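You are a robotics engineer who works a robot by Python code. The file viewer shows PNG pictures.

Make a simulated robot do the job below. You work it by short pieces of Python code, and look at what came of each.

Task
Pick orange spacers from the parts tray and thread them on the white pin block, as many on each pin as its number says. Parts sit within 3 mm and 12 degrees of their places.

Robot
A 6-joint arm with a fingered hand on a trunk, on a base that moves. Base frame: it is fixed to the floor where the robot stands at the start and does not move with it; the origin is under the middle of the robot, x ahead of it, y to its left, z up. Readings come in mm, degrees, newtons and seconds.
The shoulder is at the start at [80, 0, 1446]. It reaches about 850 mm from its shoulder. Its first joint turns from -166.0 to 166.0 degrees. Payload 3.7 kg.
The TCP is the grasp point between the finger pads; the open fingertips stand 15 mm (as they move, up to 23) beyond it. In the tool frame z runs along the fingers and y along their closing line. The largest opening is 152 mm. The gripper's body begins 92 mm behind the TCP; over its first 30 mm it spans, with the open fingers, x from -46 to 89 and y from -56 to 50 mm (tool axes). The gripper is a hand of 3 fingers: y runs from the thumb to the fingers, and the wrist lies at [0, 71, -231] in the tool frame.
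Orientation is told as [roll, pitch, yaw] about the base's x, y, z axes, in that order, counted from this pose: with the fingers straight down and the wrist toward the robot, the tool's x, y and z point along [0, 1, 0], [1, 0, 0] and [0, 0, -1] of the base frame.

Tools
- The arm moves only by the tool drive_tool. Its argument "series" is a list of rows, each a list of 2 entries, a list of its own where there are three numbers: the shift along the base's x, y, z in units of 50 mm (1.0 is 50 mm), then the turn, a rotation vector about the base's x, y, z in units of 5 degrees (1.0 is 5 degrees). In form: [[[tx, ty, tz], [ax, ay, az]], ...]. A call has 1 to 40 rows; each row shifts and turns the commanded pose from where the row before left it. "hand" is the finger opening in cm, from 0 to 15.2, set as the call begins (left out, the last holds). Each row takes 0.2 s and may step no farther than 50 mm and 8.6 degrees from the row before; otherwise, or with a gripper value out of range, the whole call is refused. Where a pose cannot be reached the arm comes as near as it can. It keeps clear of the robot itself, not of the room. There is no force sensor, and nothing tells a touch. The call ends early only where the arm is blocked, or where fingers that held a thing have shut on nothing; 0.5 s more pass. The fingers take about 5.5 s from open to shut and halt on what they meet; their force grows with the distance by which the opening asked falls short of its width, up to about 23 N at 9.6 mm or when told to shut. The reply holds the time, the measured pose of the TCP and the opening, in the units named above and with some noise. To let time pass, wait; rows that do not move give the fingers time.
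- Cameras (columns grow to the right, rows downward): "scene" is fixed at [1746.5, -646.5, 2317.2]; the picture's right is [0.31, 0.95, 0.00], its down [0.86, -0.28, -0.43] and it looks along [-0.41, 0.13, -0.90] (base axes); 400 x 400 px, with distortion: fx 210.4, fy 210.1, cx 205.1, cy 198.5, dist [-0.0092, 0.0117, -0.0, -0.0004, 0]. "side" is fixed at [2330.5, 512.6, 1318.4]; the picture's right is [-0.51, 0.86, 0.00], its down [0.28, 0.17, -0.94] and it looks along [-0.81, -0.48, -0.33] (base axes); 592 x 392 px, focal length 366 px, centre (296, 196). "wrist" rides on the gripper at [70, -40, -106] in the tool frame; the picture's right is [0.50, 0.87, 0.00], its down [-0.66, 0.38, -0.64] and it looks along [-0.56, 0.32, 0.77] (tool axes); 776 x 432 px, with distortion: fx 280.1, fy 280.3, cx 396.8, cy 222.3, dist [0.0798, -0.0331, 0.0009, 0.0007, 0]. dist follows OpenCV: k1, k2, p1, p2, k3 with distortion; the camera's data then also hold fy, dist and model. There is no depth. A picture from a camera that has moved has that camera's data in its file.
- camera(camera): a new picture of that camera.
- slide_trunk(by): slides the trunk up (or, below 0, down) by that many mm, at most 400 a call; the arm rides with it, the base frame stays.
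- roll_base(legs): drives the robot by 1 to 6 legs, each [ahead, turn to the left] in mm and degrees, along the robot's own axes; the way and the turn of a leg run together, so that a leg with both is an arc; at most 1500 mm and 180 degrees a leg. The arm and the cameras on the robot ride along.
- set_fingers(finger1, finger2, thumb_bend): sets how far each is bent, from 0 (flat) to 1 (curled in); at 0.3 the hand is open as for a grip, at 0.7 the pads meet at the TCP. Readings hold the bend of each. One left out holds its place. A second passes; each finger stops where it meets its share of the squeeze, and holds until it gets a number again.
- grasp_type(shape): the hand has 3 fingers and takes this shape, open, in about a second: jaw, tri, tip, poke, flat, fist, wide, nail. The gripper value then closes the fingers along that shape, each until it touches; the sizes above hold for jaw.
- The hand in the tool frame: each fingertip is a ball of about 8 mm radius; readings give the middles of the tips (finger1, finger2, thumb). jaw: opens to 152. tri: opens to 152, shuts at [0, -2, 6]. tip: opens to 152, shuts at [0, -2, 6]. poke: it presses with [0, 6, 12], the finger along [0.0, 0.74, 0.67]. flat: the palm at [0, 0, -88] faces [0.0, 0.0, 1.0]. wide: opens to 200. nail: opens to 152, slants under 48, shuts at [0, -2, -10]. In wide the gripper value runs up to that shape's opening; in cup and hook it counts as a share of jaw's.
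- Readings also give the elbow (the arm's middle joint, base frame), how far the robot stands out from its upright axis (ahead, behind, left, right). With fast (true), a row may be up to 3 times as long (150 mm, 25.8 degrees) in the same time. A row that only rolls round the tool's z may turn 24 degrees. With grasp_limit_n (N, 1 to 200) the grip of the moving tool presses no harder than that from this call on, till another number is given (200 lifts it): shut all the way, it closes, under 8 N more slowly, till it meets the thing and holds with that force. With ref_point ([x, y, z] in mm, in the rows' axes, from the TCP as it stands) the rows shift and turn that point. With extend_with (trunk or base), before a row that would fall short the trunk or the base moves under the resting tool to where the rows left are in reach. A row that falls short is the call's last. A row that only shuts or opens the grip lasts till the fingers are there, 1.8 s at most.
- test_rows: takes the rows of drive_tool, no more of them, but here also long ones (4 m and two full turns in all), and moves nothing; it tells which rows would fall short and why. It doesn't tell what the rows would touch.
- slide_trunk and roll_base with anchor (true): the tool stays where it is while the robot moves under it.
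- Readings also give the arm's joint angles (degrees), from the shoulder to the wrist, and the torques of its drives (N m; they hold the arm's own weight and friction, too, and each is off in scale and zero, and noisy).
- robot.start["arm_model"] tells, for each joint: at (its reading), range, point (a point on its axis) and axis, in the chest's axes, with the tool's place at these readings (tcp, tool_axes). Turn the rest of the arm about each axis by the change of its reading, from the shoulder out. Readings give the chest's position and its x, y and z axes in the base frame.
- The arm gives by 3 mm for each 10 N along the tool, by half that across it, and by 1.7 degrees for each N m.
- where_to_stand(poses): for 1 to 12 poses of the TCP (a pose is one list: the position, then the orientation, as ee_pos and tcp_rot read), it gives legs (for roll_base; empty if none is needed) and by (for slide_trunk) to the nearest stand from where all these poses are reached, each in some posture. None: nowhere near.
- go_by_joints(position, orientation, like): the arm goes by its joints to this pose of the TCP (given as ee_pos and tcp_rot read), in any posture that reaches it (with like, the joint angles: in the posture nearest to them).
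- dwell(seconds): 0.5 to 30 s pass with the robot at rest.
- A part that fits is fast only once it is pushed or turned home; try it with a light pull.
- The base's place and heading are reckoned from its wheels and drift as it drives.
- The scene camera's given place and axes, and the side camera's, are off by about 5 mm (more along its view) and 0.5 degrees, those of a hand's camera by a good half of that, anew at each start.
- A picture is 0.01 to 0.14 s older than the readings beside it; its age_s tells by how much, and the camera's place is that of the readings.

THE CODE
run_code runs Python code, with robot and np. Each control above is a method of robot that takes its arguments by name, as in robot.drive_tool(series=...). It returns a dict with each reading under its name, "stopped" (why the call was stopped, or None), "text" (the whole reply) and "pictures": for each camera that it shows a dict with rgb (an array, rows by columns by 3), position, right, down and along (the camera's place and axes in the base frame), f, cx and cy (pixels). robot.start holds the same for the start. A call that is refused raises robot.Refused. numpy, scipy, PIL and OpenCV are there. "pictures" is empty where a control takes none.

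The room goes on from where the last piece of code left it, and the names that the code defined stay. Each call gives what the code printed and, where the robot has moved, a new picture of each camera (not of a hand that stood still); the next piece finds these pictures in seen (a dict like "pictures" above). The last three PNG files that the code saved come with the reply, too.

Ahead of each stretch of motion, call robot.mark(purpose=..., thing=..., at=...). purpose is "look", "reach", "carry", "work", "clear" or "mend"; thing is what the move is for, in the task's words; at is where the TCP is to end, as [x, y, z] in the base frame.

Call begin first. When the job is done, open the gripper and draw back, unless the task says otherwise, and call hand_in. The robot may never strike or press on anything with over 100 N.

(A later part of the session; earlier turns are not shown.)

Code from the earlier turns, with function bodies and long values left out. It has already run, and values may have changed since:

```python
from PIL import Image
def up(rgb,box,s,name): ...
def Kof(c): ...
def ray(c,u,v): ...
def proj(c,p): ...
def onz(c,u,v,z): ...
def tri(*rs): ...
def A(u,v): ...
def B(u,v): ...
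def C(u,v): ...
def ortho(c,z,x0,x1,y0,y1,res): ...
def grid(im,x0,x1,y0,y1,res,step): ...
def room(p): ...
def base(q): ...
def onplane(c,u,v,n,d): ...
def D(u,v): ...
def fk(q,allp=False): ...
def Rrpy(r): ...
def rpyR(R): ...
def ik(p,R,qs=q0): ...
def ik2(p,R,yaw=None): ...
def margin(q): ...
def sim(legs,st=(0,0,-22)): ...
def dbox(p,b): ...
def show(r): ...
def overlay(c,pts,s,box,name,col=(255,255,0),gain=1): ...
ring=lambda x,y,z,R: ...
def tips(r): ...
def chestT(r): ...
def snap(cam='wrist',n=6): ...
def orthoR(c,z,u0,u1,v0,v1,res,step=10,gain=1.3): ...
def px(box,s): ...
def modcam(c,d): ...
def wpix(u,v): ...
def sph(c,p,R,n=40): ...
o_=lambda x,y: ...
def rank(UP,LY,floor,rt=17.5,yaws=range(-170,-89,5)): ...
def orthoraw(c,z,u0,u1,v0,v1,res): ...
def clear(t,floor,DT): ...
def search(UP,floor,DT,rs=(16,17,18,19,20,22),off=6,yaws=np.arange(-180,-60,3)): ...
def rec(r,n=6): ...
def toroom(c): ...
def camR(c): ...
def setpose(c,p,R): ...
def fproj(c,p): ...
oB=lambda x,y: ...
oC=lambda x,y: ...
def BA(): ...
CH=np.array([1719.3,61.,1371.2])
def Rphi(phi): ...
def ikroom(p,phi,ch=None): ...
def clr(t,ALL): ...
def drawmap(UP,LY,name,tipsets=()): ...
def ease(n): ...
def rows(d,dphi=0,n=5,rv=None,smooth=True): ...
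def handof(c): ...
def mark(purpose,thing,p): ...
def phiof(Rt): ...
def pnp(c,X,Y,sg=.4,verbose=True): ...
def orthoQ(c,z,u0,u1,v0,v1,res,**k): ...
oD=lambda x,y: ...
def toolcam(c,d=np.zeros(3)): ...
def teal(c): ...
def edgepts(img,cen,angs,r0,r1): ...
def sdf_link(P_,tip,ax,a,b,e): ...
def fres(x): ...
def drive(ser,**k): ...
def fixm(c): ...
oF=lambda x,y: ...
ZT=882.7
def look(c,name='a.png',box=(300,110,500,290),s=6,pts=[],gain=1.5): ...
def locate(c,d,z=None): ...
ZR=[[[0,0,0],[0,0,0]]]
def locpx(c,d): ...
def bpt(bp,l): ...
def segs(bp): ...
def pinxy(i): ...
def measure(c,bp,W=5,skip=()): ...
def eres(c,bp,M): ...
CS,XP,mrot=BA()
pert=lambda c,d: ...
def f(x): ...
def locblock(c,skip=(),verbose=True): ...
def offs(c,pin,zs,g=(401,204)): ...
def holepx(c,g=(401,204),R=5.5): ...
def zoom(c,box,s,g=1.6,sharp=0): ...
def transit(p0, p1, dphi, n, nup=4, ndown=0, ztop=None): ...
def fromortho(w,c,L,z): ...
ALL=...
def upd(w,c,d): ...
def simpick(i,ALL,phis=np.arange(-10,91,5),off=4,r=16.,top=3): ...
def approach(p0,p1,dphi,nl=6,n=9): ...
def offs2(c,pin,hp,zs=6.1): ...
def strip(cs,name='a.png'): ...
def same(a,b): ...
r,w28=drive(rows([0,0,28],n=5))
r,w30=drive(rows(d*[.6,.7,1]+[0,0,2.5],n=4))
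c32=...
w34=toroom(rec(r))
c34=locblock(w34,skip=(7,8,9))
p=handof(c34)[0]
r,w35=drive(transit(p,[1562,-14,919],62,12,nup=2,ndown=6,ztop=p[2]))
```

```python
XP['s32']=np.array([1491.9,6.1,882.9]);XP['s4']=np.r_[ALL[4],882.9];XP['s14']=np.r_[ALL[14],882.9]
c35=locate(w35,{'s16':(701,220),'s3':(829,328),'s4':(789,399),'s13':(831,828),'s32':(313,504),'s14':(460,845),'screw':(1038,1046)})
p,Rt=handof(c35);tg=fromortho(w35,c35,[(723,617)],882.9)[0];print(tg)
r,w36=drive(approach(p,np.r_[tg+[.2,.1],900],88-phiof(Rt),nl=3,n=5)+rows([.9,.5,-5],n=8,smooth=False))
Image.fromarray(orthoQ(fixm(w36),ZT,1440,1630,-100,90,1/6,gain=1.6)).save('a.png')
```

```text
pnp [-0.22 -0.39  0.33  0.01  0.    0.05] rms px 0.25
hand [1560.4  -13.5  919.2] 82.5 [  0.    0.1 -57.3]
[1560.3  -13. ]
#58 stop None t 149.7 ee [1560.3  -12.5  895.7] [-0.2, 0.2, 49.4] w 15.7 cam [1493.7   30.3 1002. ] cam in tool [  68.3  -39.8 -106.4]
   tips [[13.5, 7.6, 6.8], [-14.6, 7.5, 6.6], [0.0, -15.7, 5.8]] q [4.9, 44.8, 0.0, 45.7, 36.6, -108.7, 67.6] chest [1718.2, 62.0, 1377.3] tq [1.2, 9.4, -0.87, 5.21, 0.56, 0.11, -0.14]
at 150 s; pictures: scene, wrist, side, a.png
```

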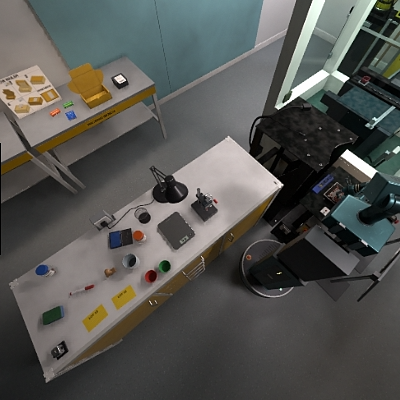

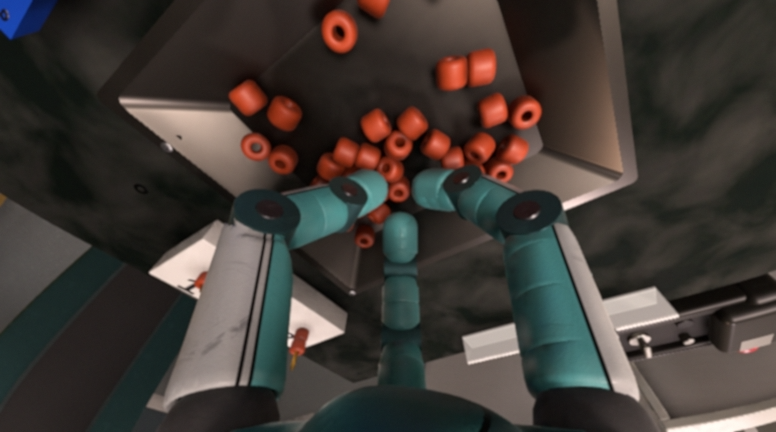

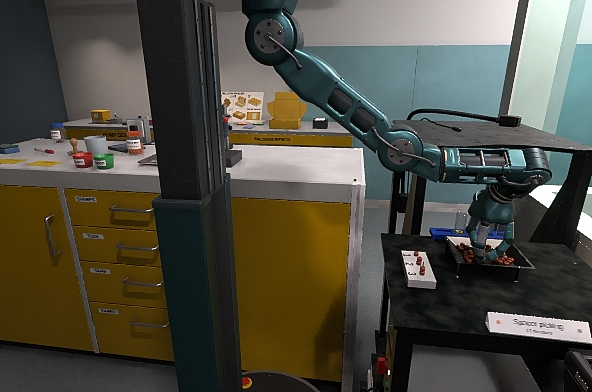

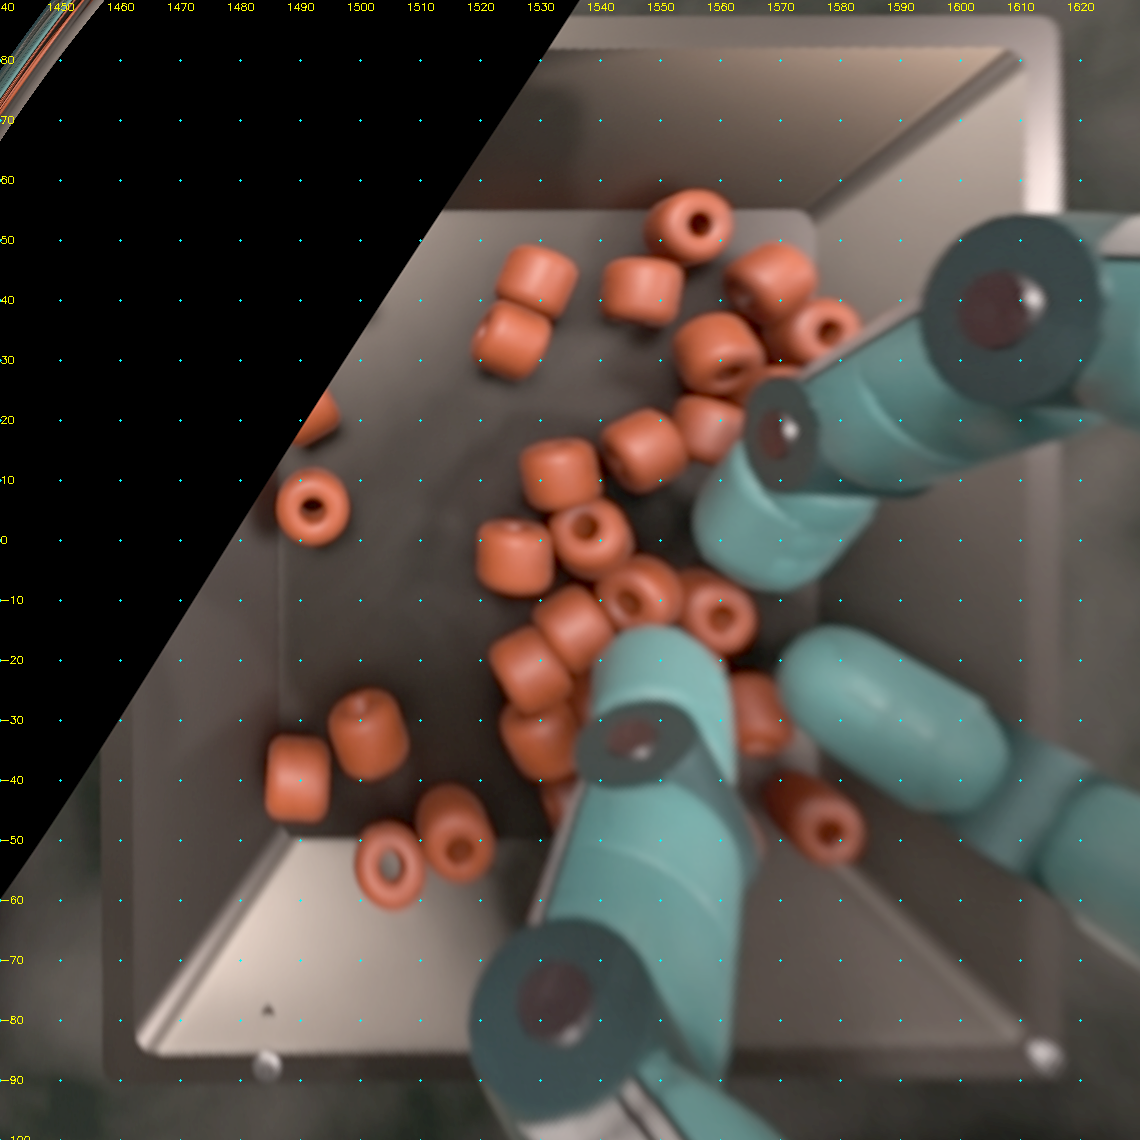

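```python
r,w37=drive(rows([2.4,1.1,-3],n=8,smooth=False))
Image.fromarray(orthoQ(fixm(w37),ZT,1440,1630,-100,90,1/6,gain=1.6)).save('a.png')
```

```text
#59 stop None t 152.0 ee [1562.6  -12.7  894.9] [0.0, 0.3, 49.6] w 16.2 cam [1496.6   31.9 1000.2] cam in tool [  70.1  -38.4 -105.1]
   tips [[13.5, 7.6, 6.8], [-14.6, 7.5, 6.6], [0.1, -17.1, 5.9]] q [5.1, 45.3, 0.0, 44.4, 36.6, -108.2, 66.8] chest [1718.3, 59.8, 1376.5] tq [2.37, 7.92, -0.9, 3.94, -0.09, 0.27, -0.12]
at 152 s; pictures: scene, wrist, side, a.png
```

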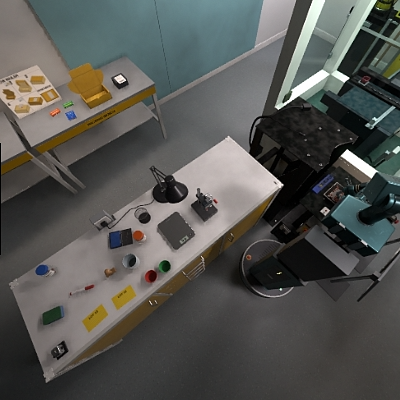

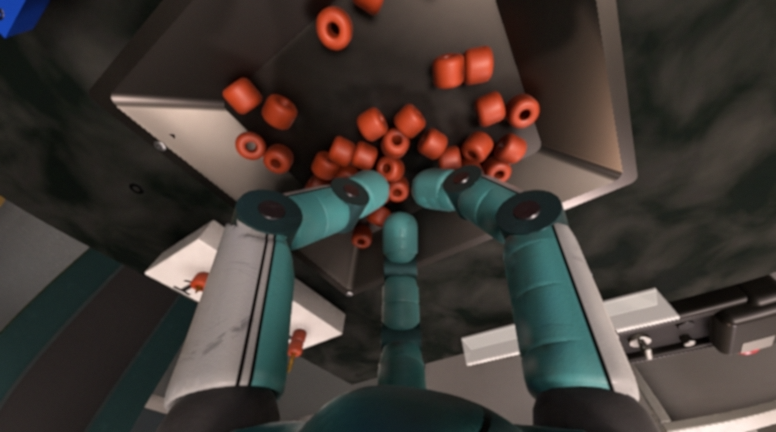

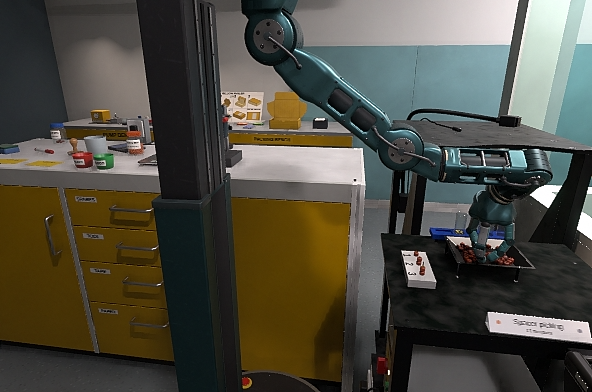

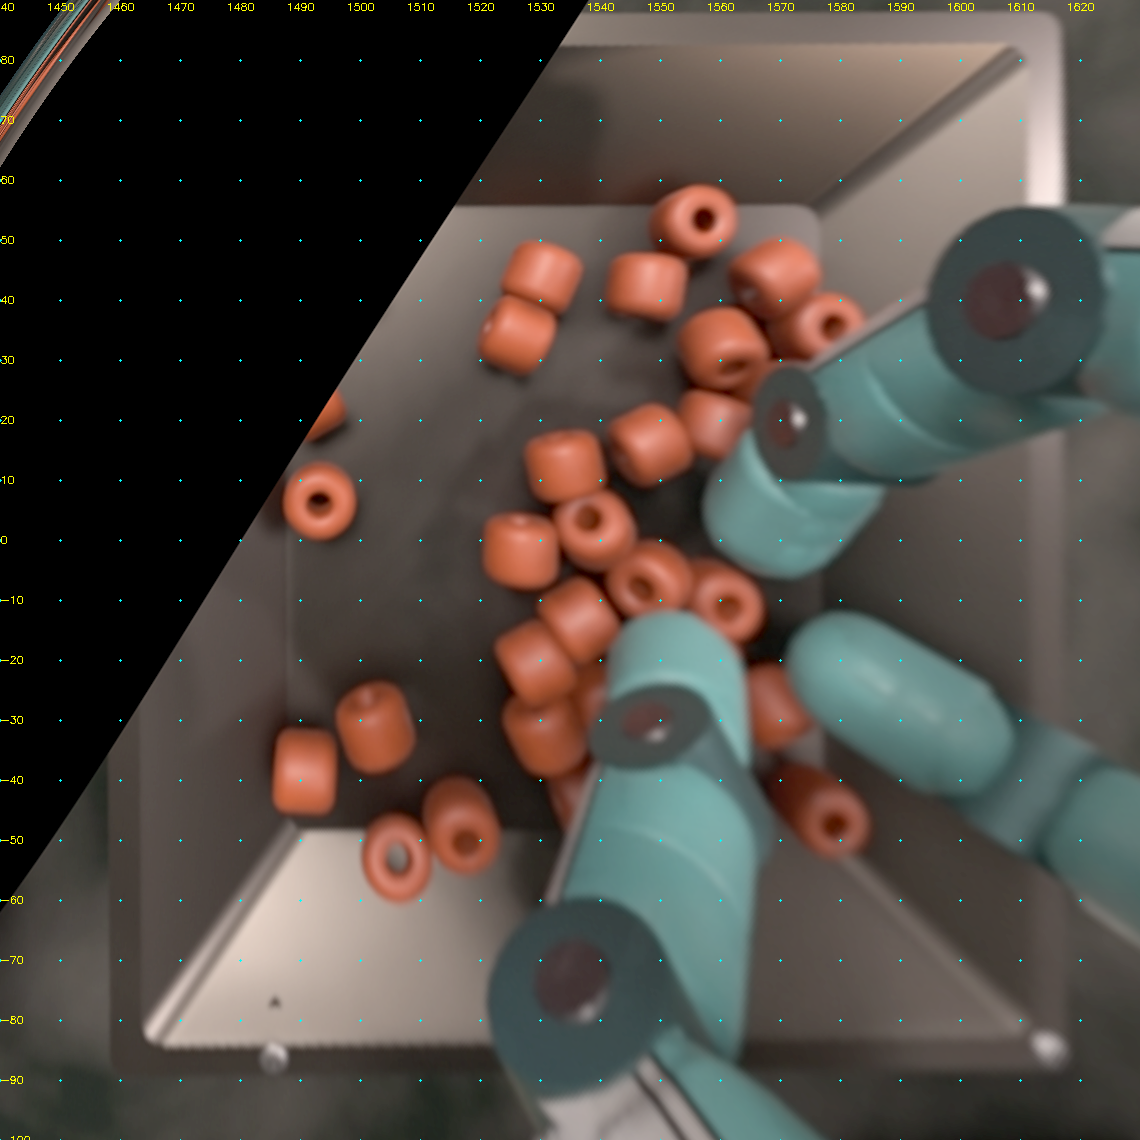

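```python
r,w38=drive(rows([-.6,2.0,0],-6,n=6,smooth=False))
Image.fromarray(orthoQ(fixm(w38),ZT,1440,1630,-100,90,1/6,gain=1.6)).save('a.png')
```

```text
#60 stop None t 154.2 ee [1564.2   -9.7  891. ] [0.0, 0.4, 43.6] w 14.8 cam [1501.2   39.6  996.9] cam in tool [  69.   -41.2 -105.6]
   tips [[13.5, 7.6, 6.8], [-14.6, 7.5, 6.6], [0.3, -16.9, 6.7]] q [5.5, 43.6, 0.0, 47.2, 38.0, -105.5, 71.9] chest [1718.7, 60.2, 1376.1] tq [1.08, 9.25, -0.93, 6.1, 0.72, 0.01, -0.14]
at 155 s; pictures: scene, wrist, side, a.png
```

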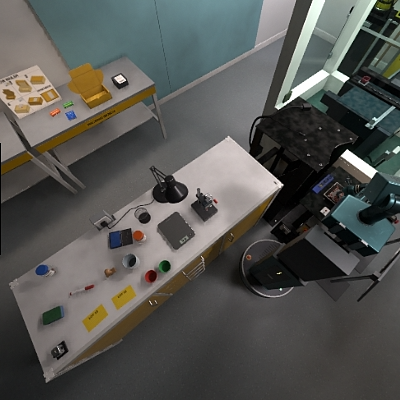

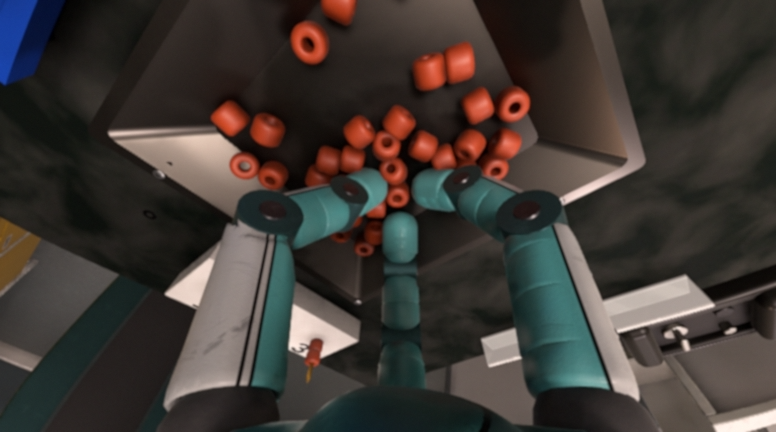

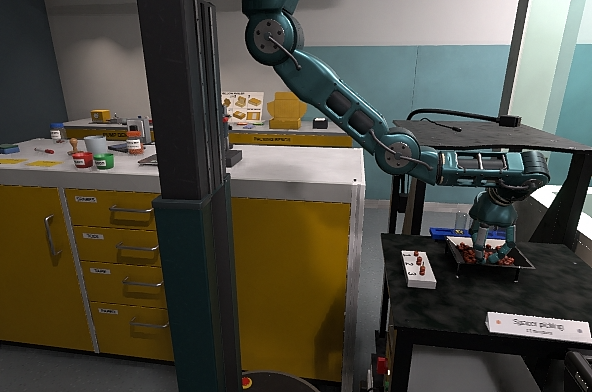

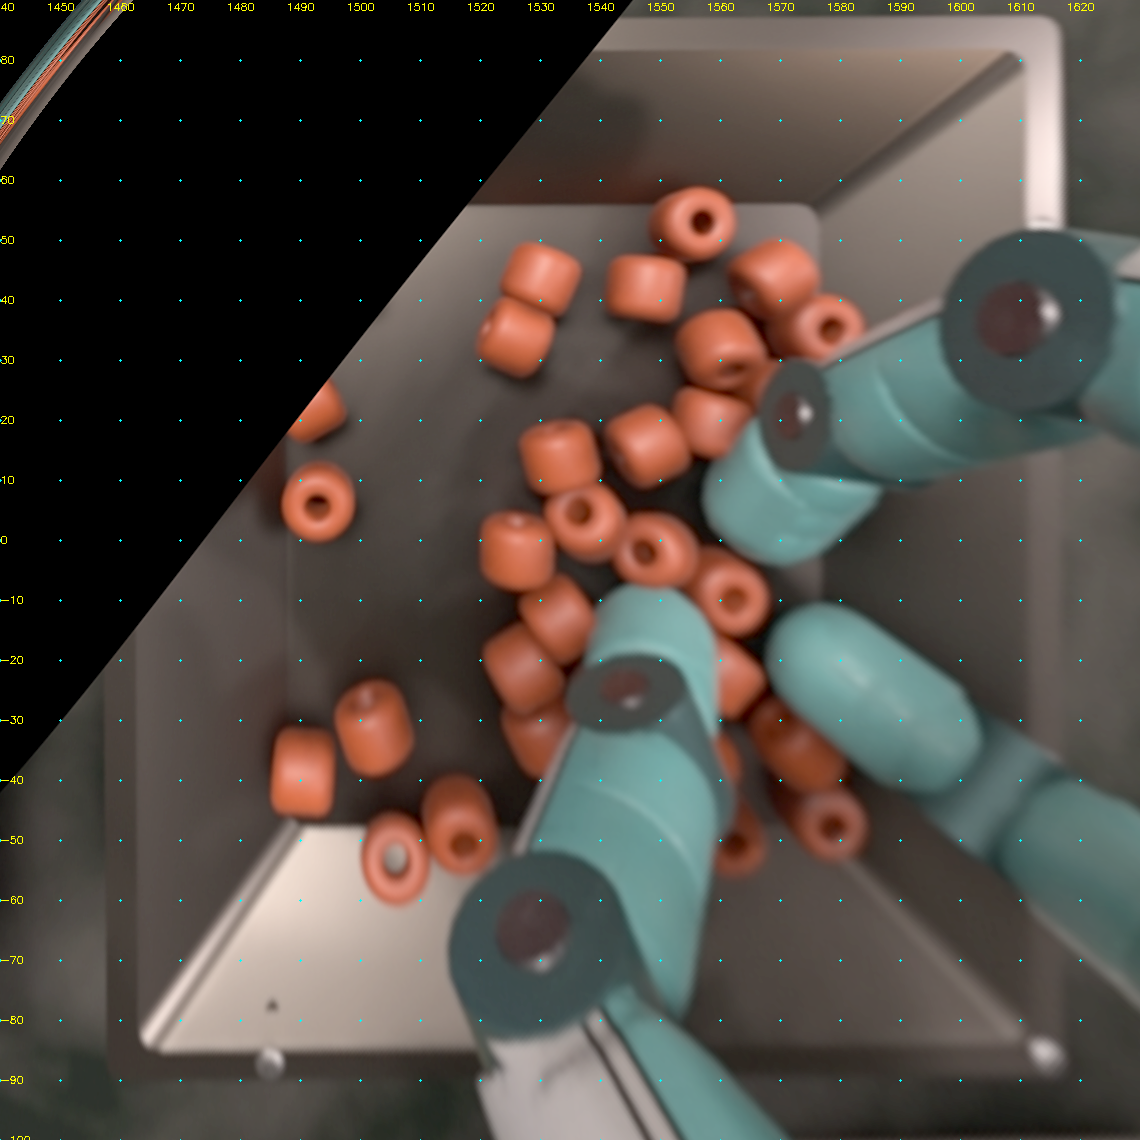

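```python
c38=locate(w38,{'s16':(703,222),'s3':(831,329),'s13':(833,827),'s32':(318,506),'s14':(463,845),'screw':(1044,1053)})
p,Rt=handof(c38);tg=fromortho(w38,c38,[(734,599)],882.9)[0];print(tg)
d=np.r_[tg+[.7,.3]-(Rt@np.array([-.3,.6,0]))[:2],888.2]-p;print(d)
r,w39=drive(rows(d,n=5,smooth=False));print(holepx(w39,(399,202)))
look(w39,s=5)
```

```text
pnp [-0.88 -0.05  0.75 -0.   -0.    0.06] rms px 0.47
hand [1563.6  -10.   891.4] 81.8 [ -0.2   0.3 -57.3]
[1561.8   -9.9]
[-1.8  0.5 -3.2]
#61 stop None t 156.3 ee [1562.6   -9.6  890.1] [0.2, 0.3, 43.7] w 16.1 cam [1500.5   40.7  997. ] cam in tool [  70.1  -39.6 -106.5]
   tips [[13.5, 7.6, 6.8], [-13.3, 7.8, 6.3], [0.3, -16.4, 6.1]] q [5.3, 44.0, 0.0, 45.9, 37.9, -104.8, 71.5] chest [1718.8, 59.9, 1376.1] tq [1.18, 8.38, -0.88, 5.47, 0.66, 0.13, -0.17]
[397.4 202.9]
at 156 s; pictures: scene, wrist, side, a.png
```

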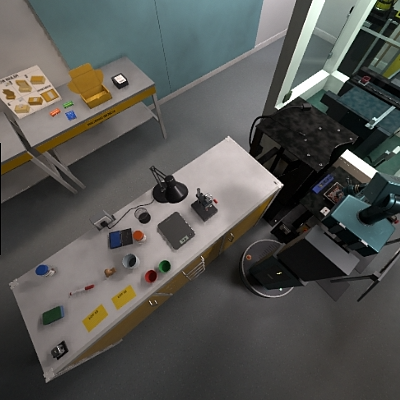

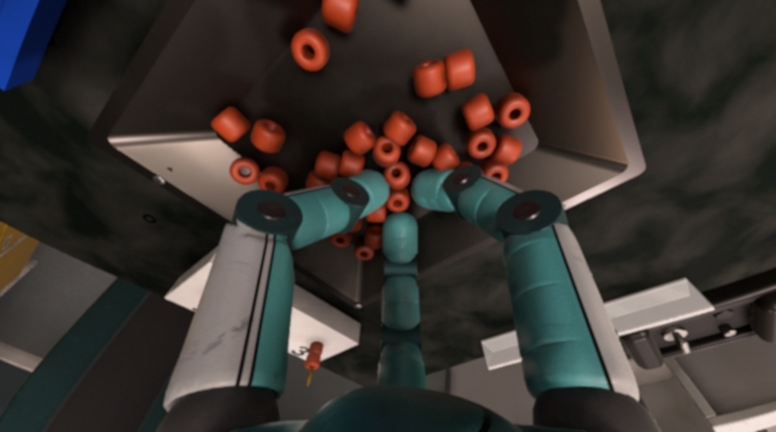

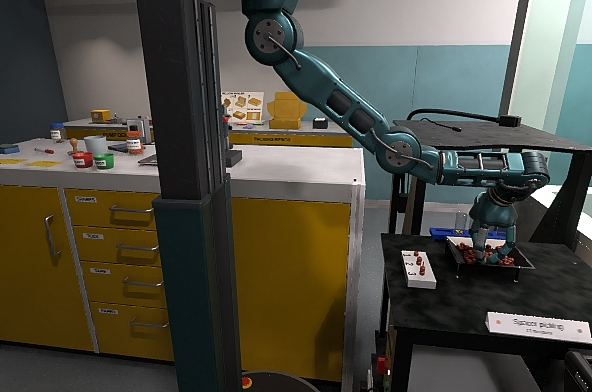

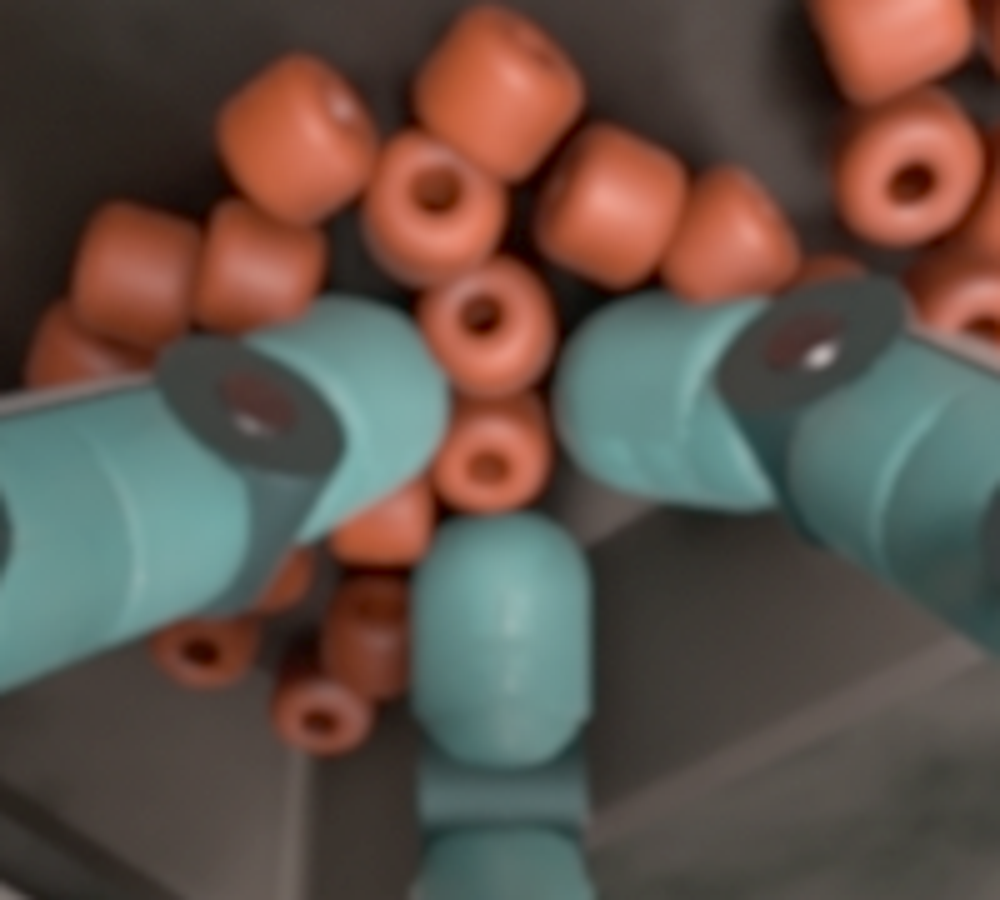

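```python
r,w40=drive(rows([.6,-.5,0],n=1,smooth=False)+ZR*3,hand=0,grasp_limit_n=4);print(holepx(w40,(400,203)))
look(w40,'b.png',s=5)
assert 7.5<r['grip_width']<12
mark('carry','sixth orange spacer to pin 3',[1645,-167,922])
r,w41=drive(rows([0,0,26],-4,n=5));print(holepx(w41,(400,203)))
look(w41,'c.png',s=5)
strip([w39,w40,w41,w28])
```

```text
#62 stop None t 157.7 ee [1562.6   -9.6  890.1] [0.2, 0.3, 43.5] w 7.5 cam [1500.6   40.6  997.1] cam in tool [  69.8  -39.9 -106.5]
   tips [[9.9, 5.8, 6.5], [-11.0, 6.1, 5.9], [-0.4, -12.7, 6.4]] q [5.4, 44.0, 0.0, 46.0, 37.9, -104.8, 71.5] chest [1718.8, 59.9, 1376.1] tq [1.13, 8.53, -0.86, 4.42, 0.66, 0.0, -0.12]
[401.  203.5]
Traceback (most recent call last):
  File "code85", line 4, in <module>
    assert 7.5<r['grip_width']<12
           ^^^^^^^^^^^^^^^^^^^^^^
AssertionError
at 158 s; pictures: scene, wrist, side, b.png
```

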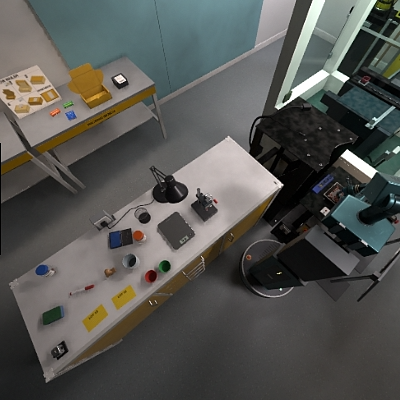

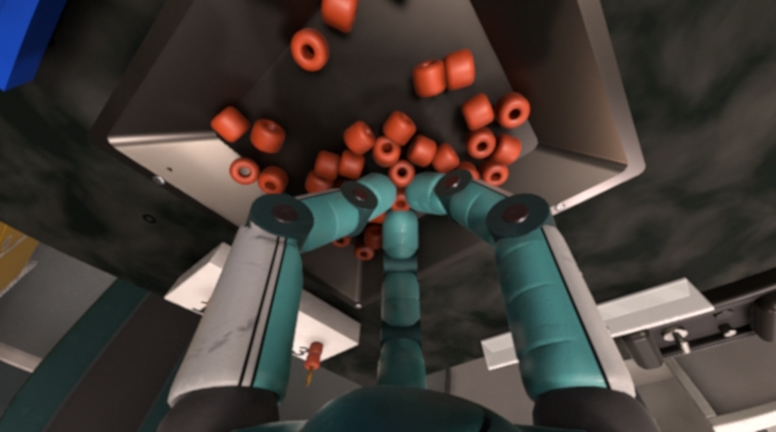

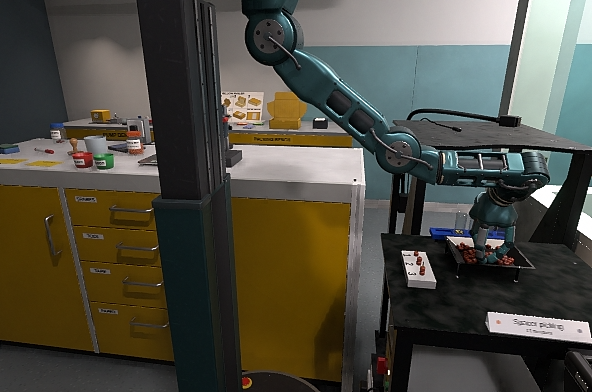

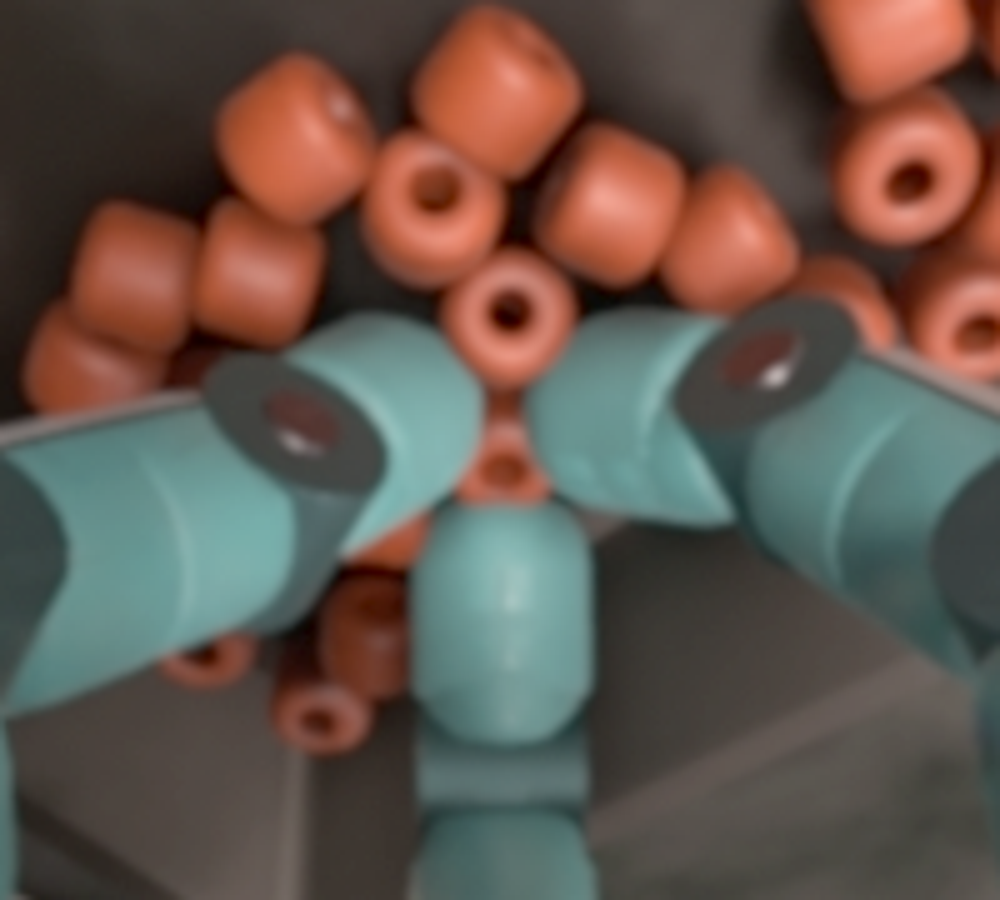

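```python
mark('carry','sixth orange spacer to pin 3',[1645,-167,922])
r,w41=drive(rows([0,0,26],0,n=5));print(holepx(w41,(400,203)))
look(w41,'c.png',s=5)
strip([w39,w40,w41,w28])
s1=snap('side',10);overlay(s1,[],14,(440,215,520,275),'b.png',gain=1.5)
```

```text
#63 stop None t 159.2 ee [1562.6  -10.4  915.5] [-0.2, 0.1, 43.6] w 7.5 cam [1499.    40.9 1019.8] cam in tool [  70.7  -40.5 -104.5]
   tips [[9.9, 5.8, 6.5], [-11.0, 6.1, 5.9], [-0.4, -12.7, 6.4]] q [5.2, 43.5, 0.0, 52.5, 38.8, -109.7, 75.7] chest [1718.6, 60.1, 1376.1] tq [1.13, 8.98, -0.77, 5.93, 0.78, 0.02, -0.09]
[400.8 203. ]
at 159 s; pictures: scene, wrist, side, c.png, a.png, b.png
```

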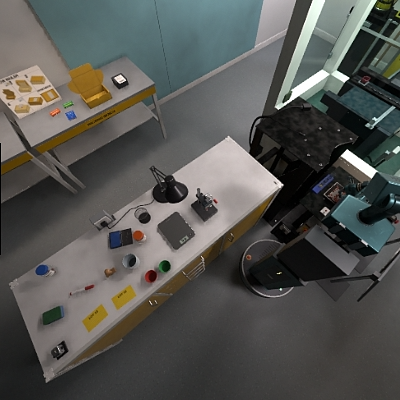

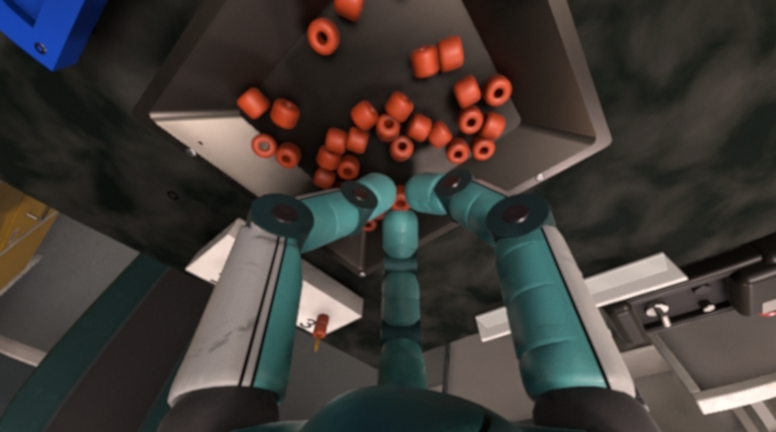

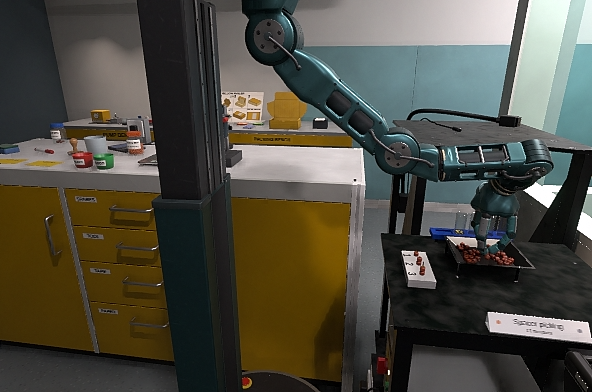

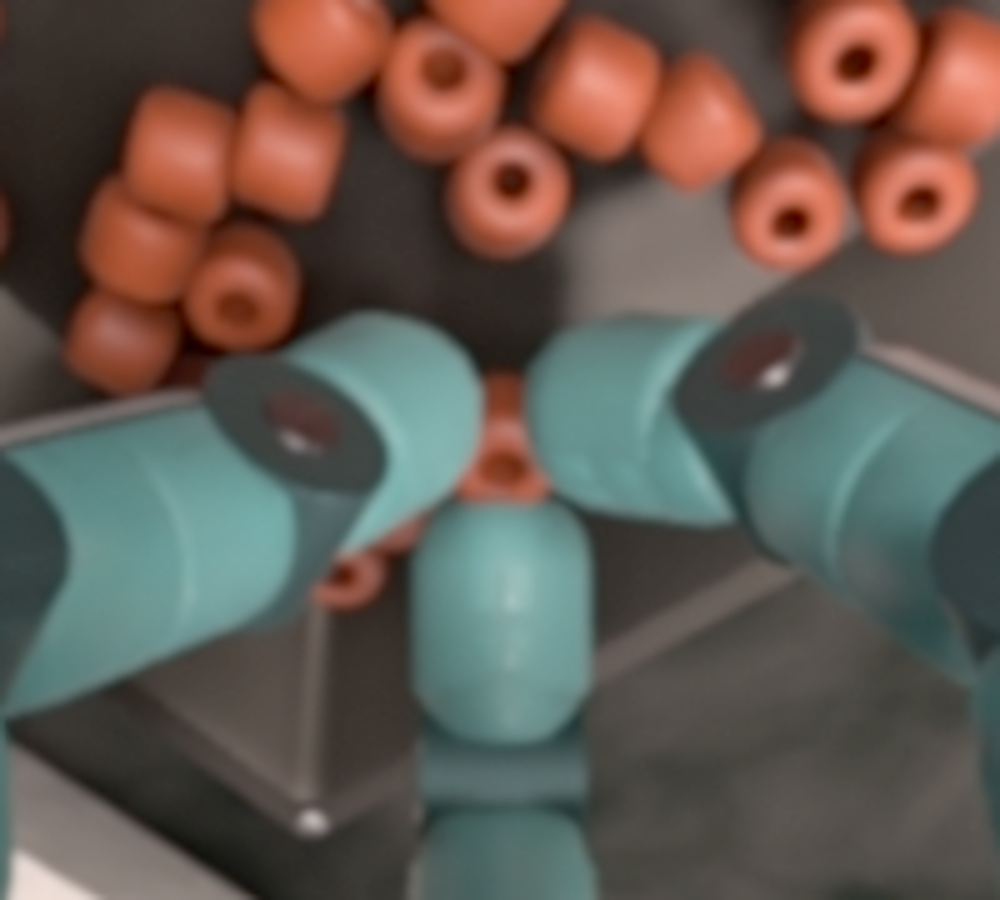

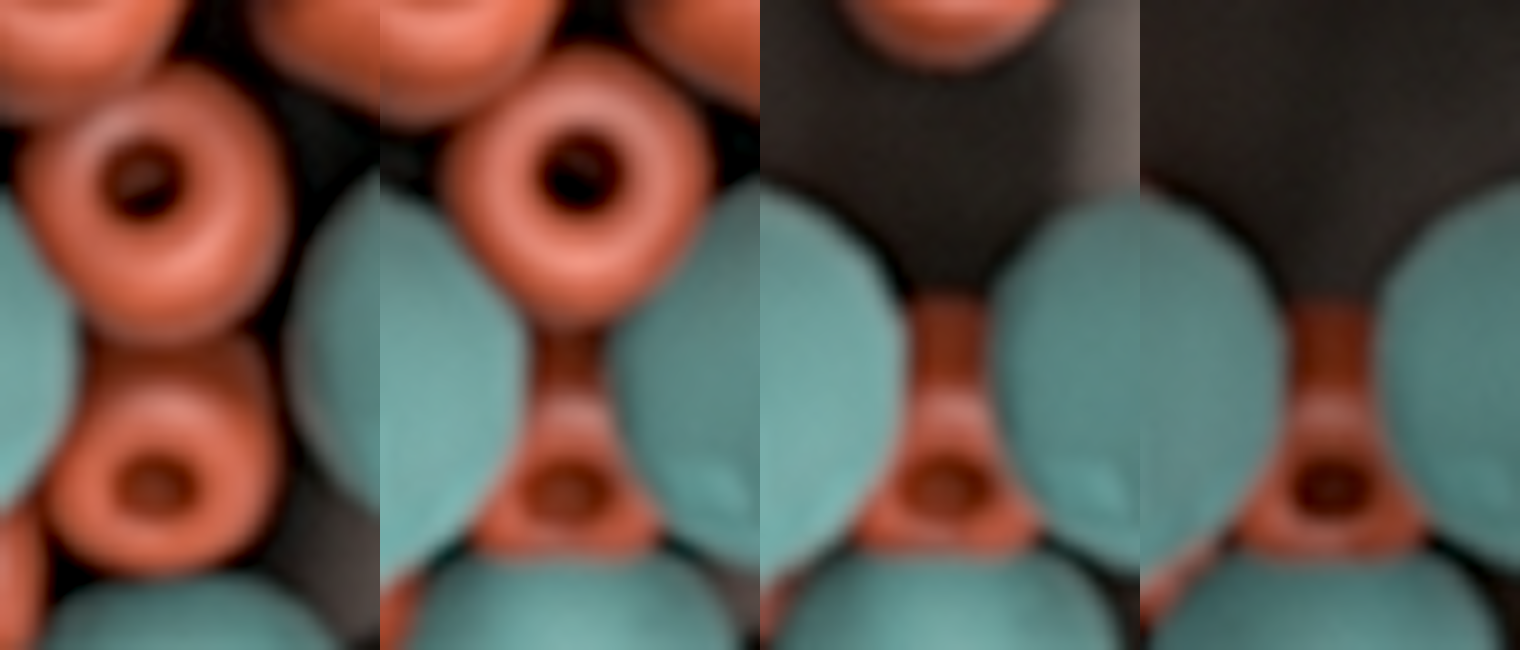

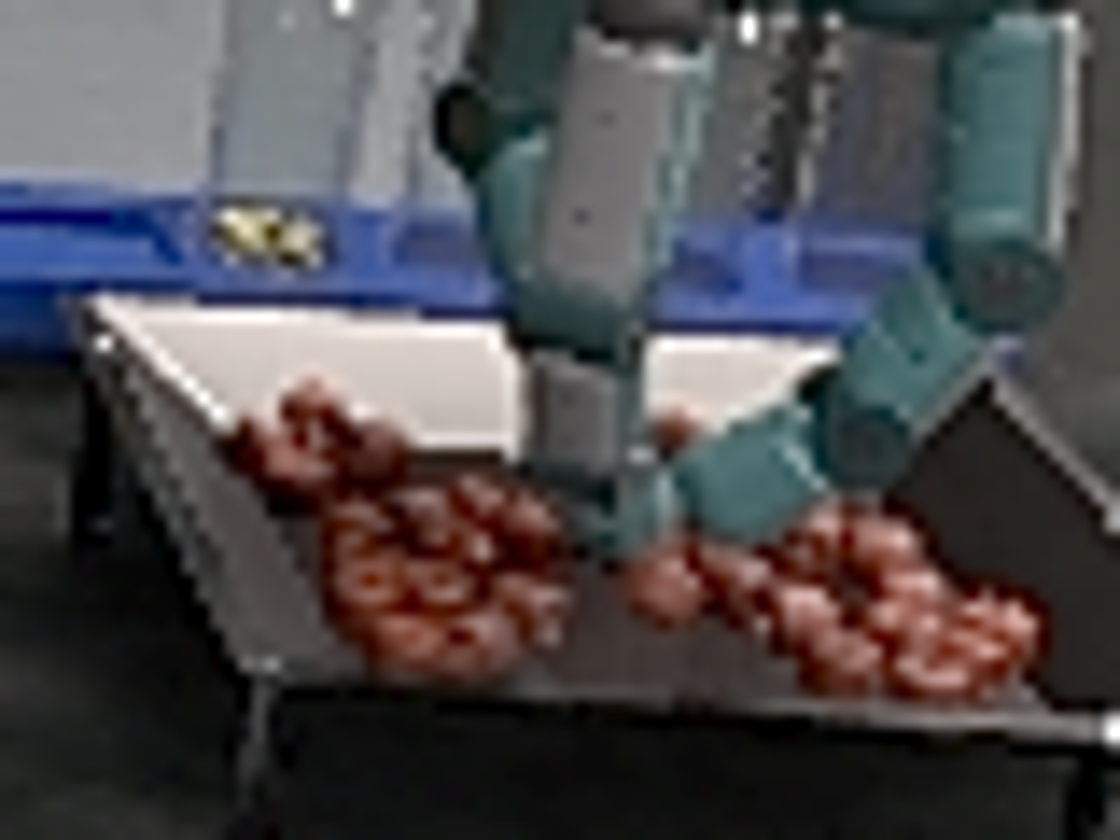

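```python
HP=(400.4,203.1);ZS=6.6
p=np.array([1562.6,-9.9,914.6])
r,w42=drive(transit(p,[1644.3,-167,930],20-81.7,13,nup=5))
c42=locblock(w42,skip=(7,8,9));d=offs2(c42,2,HP,ZS)
assert np.abs(d[:2]).max()<4
r,w43=drive(rows(d*[.6,.5,1]+[0,0,2.7],n=4))
c43=locblock(w43,skip=(7,8,9));d=offs2(c43,2,HP,ZS)
strip([w41,w42,w43,w30])
```

```text
#64 stop None t 162.6 ee [1643.5 -167.3  929.5] [0.1, 0.1, -18.2] w 7.5 cam [1659.5  -87.6 1037. ] cam in tool [  71.5  -39.4 -107.3]
   tips [[9.9, 5.8, 6.5], [-11.0, 6.1, 5.9], [-0.4, -12.7, 6.4]] q [19.9, 6.0, 0.0, 118.7, 37.2, -102.7, 129.5] chest [1718.7, 60.0, 1376.1] tq [1.34, 3.39, -1.02, 5.91, 0.57, 0.58, -0.09]
fit [ 0.57  0.13 -0.69 -0.01 -0.02 -0.11] 121 [-0.01  0.07 -0.52  0.03 -0.03 -0.39  0.58   nan   nan   nan]
hand [1645.77 -166.69  930.19] 19.7 [0.11 0.29]
hole now [398.04 202.85] pin tip - spacer bottom [ -1.01  -0.81 -10.87]
#65 stop None t 163.7 ee [1643.1 -168.   921.8] [0.1, 0.0, -18.1] w 7.5 cam [1658.3  -87.6 1027.3] cam in tool [  71.5  -40.2 -105.4]
   tips [[9.9, 5.8, 6.5], [-11.0, 6.1, 5.9], [-0.4, -12.7, 6.4]] q [19.8, 5.4, 0.0, 117.5, 36.9, -101.2, 128.4] chest [1718.6, 60.1, 1376.1] tq [1.29, 3.16, -0.91, 5.8, 0.63, 0.6, -0.17]
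fit [ 1.17  0.01  0.15 -0.03 -0.02 -0.25] 122 [-0.04  0.08   nan -0.   -0.05 -0.41  0.75   nan   nan   nan]
hand [1645.24 -166.94  921.38] 19.8 [0.1  0.26]
hole now [397.94 202.85] pin tip - spacer bottom [-0.47 -0.55 -2.06]
at 164 s; pictures: scene, wrist, side, a.png
```

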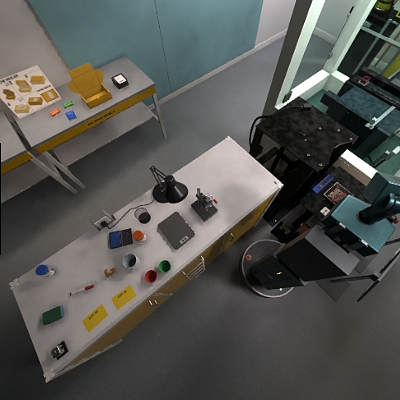

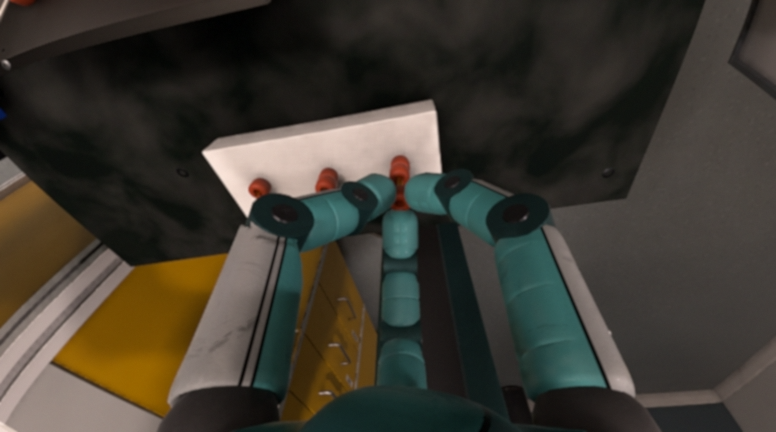

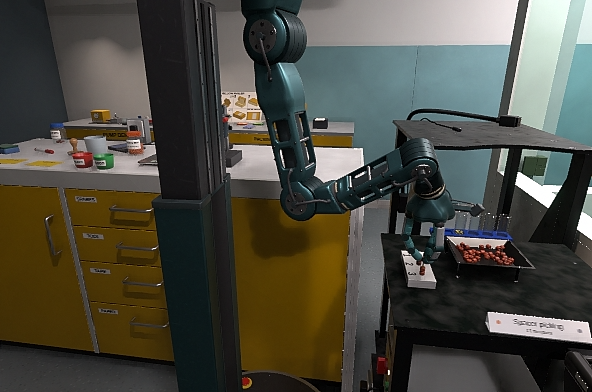

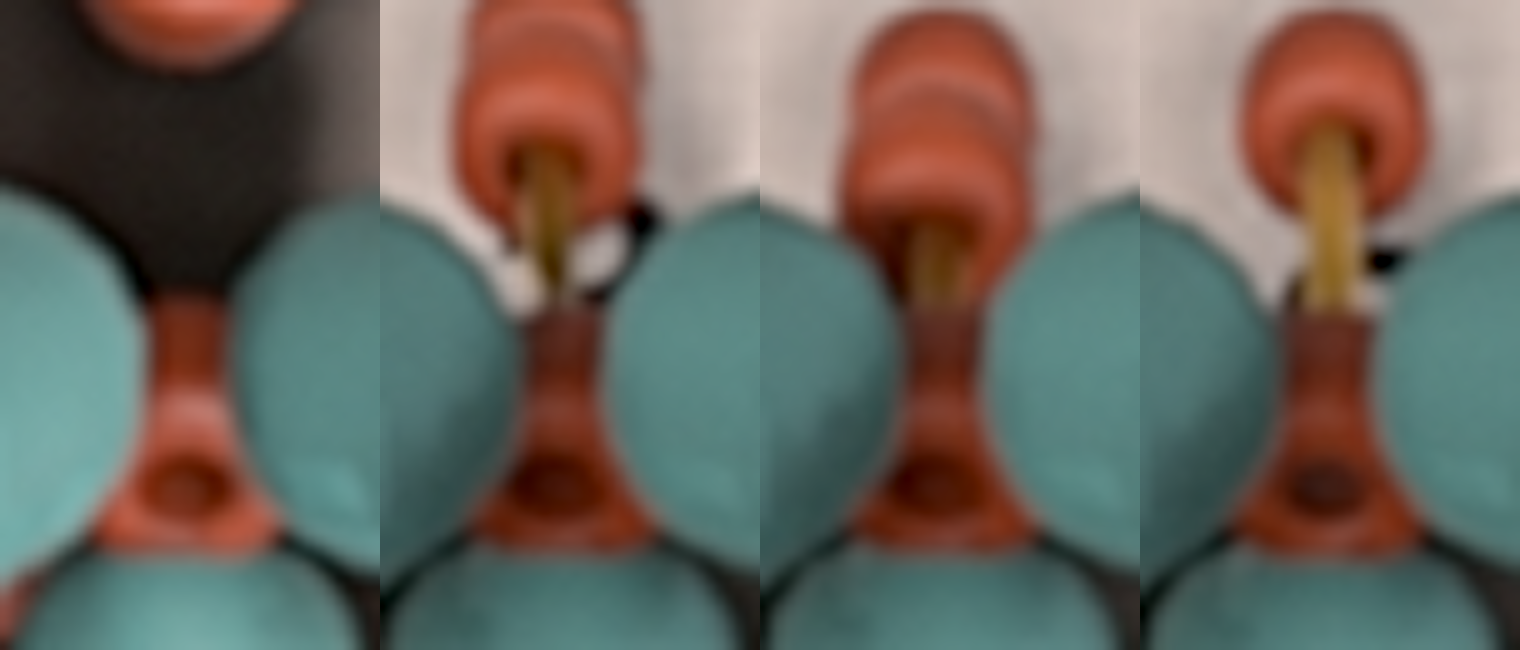

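```python
HP=(399.6,203.0)
mark('work','thread the sixth orange spacer on pin 3',[1645.1,-167.2,909])
r,w44=drive(rows([0,-.25,-1],n=1,smooth=False)+rows([0,0,-6.5],n=7,smooth=False))
c44=locblock(w44,skip=(7,8,9));d=offs2(c44,2,HP,ZS);print(same(w43,w44))
strip([w43,w44])
```

```text
#66 stop None t 165.5 ee [1643.2 -167.1  914. ] [0.1, 0.0, -18.1] w 8.6 cam [1658.5  -88.4 1021.1] cam in tool [  70.2  -39.  -107. ]
   tips [[9.9, 5.8, 6.5], [-11.0, 6.1, 5.9], [0.4, -11.3, 4.8]] q [19.8, 4.9, 0.0, 116.4, 36.7, -100.0, 127.4] chest [1718.6, 60.1, 1376.1] tq [1.2, 3.05, -0.88, 5.89, 0.63, 0.56, -0.17]
fit [ 0.93  1.12 -0.47  0.01 -0.03 -0.11] 124 [ 0.01  0.05 -1.83  0.04 -0.06 -0.32  0.37   nan   nan   nan]
hand [1645.38 -166.61  914.47] 19.8 [0.18 0.29]
hole now [398.5  203.22] pin tip - spacer bottom [-0.26 -1.03  4.85]
0.02345563843846321
at 166 s; pictures: scene, wrist, side, a.png
```

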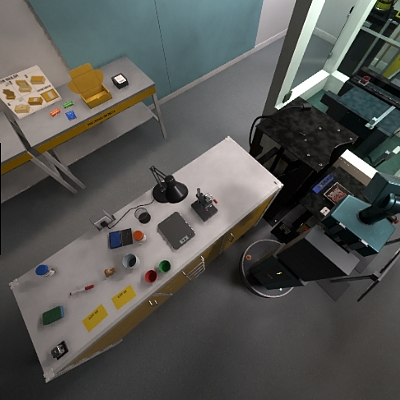

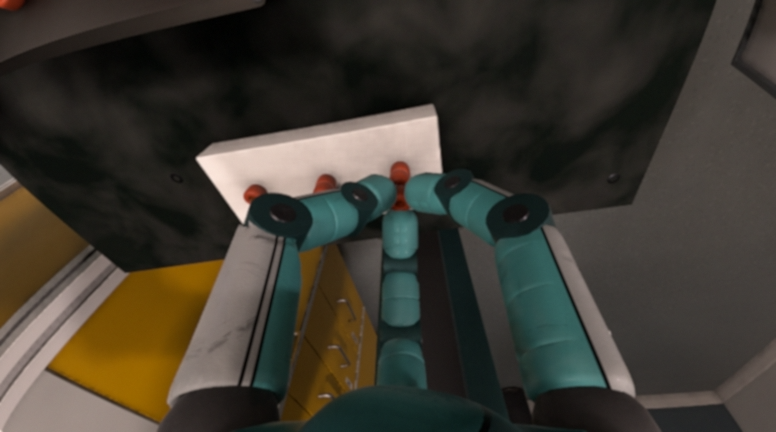

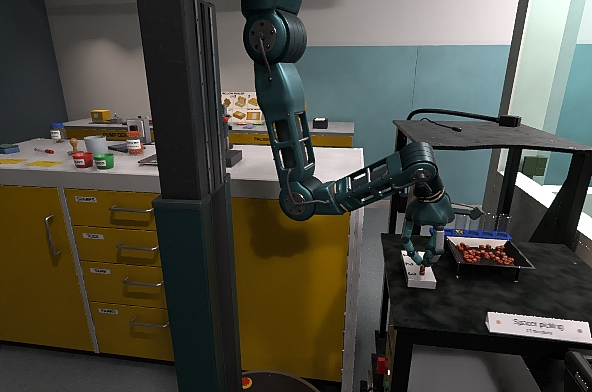

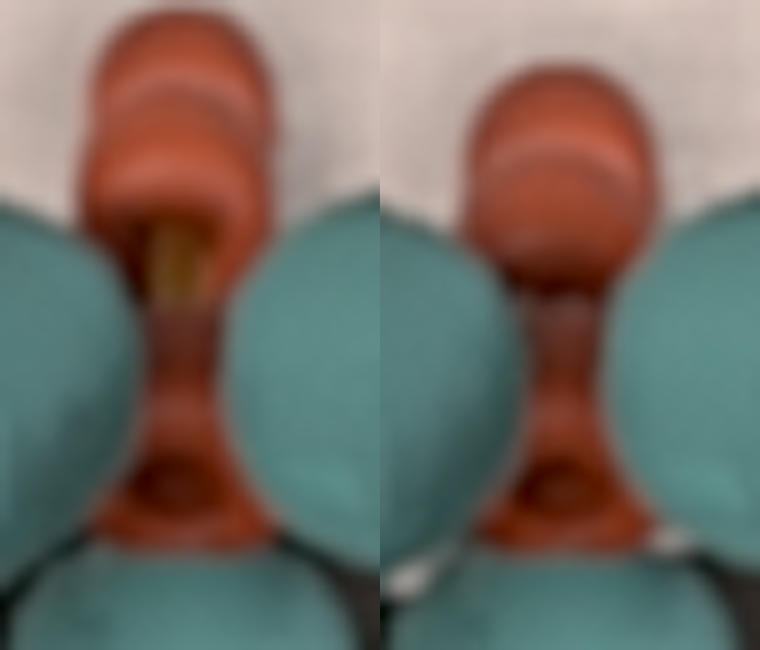

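```python
r,w45=drive(rows([0,-.1,-5.5],n=4));print(same(w44,w45))
mark('clear','orange spacers on the pin block',[1615,-150,1020])
r,w46=drive(ZR*2,hand=1.6)
strip([w44,w45,w46],'b.png')
r=robot.slide_trunk(by=70);w47=toroom(rec(r))
r,w48=drive(rows([-30,17,40],n=14),hand=15.2)
look(w47,'c.png',box=(250,80,470,200),s=5,gain=1.2)
s1=snap('side',10);overlay(s1,[],8,(385,200,545,300),'a.png',gain=1.3)
```

```text
#67 stop None t 166.6 ee [1642.6 -167.6  909.3] [0.1, 0.0, -18.2] w 8.6 cam [1657.9  -88.6 1014.9] cam in tool [  70.4  -39.3 -105.5]
   tips [[9.9, 5.8, 6.5], [-11.0, 6.1, 5.9], [0.4, -11.3, 4.8]] q [19.8, 4.5, 0.0, 115.7, 36.6, -99.0, 126.7] chest [1718.6, 60.1, 1376.1] tq [1.29, 3.03, -0.92, 5.8, 0.65, 0.55, -0.17]
0.01023157313466072
#68 stop None t 167.8 ee [1642.5 -167.6  909.4] [0.1, 0.1, -18.1] w 15.0 cam [1657.9  -88.6 1015.1] cam in tool [  70.5  -39.3 -105.5]
   tips [[13.5, 8.1, 7.4], [-14.6, 7.8, 7.0], [-0.5, -15.6, 5.1]] q [19.8, 4.5, 0.0, 115.7, 36.6, -99.0, 126.7] chest [1718.6, 60.1, 1376.1] tq [1.23, 3.33, -0.89, 5.87, 0.69, 0.5, -0.13]
#69 stop None t 169.2 ee [1644.4 -168.8  977.5] [0.0, 0.0, -18.1] w 15.1 cam [1658.2  -89.3 1085.8] cam in tool [  69.7  -40.7 -108.3]
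   tips [[13.5, 8.1, 7.4], [-14.6, 7.8, 7.0], [-0.5, -15.6, 5.1]] q [19.8, 4.5, 0.0, 115.5, 36.6, -99.0, 126.6] chest [1718.2, 61.0, 1445.8] tq [1.3, 3.59, -0.93, 6.34, 0.73, 0.41, -0.1]
#70 stop None t 173.9 ee [1613.8 -150.6 1018.5] [0.1, 0.0, -18.1] w 152.2 cam [1628.1  -71.5 1124.1] cam in tool [  69.9  -40.  -105.5]
   tips [[73.1, 42.6, 6.3], [-73.5, 42.2, 5.8], [-0.1, -85.4, 5.9]] q [13.7, 9.1, 0.0, 119.3, 34.9, -102.8, 135.7] chest [1718.1, 61.1, 1445.7] tq [1.64, 4.23, -0.93, 5.43, 0.71, 0.56, -0.18]
at 174 s; pictures: scene, wrist, side, b.png, c.png, a.png
```

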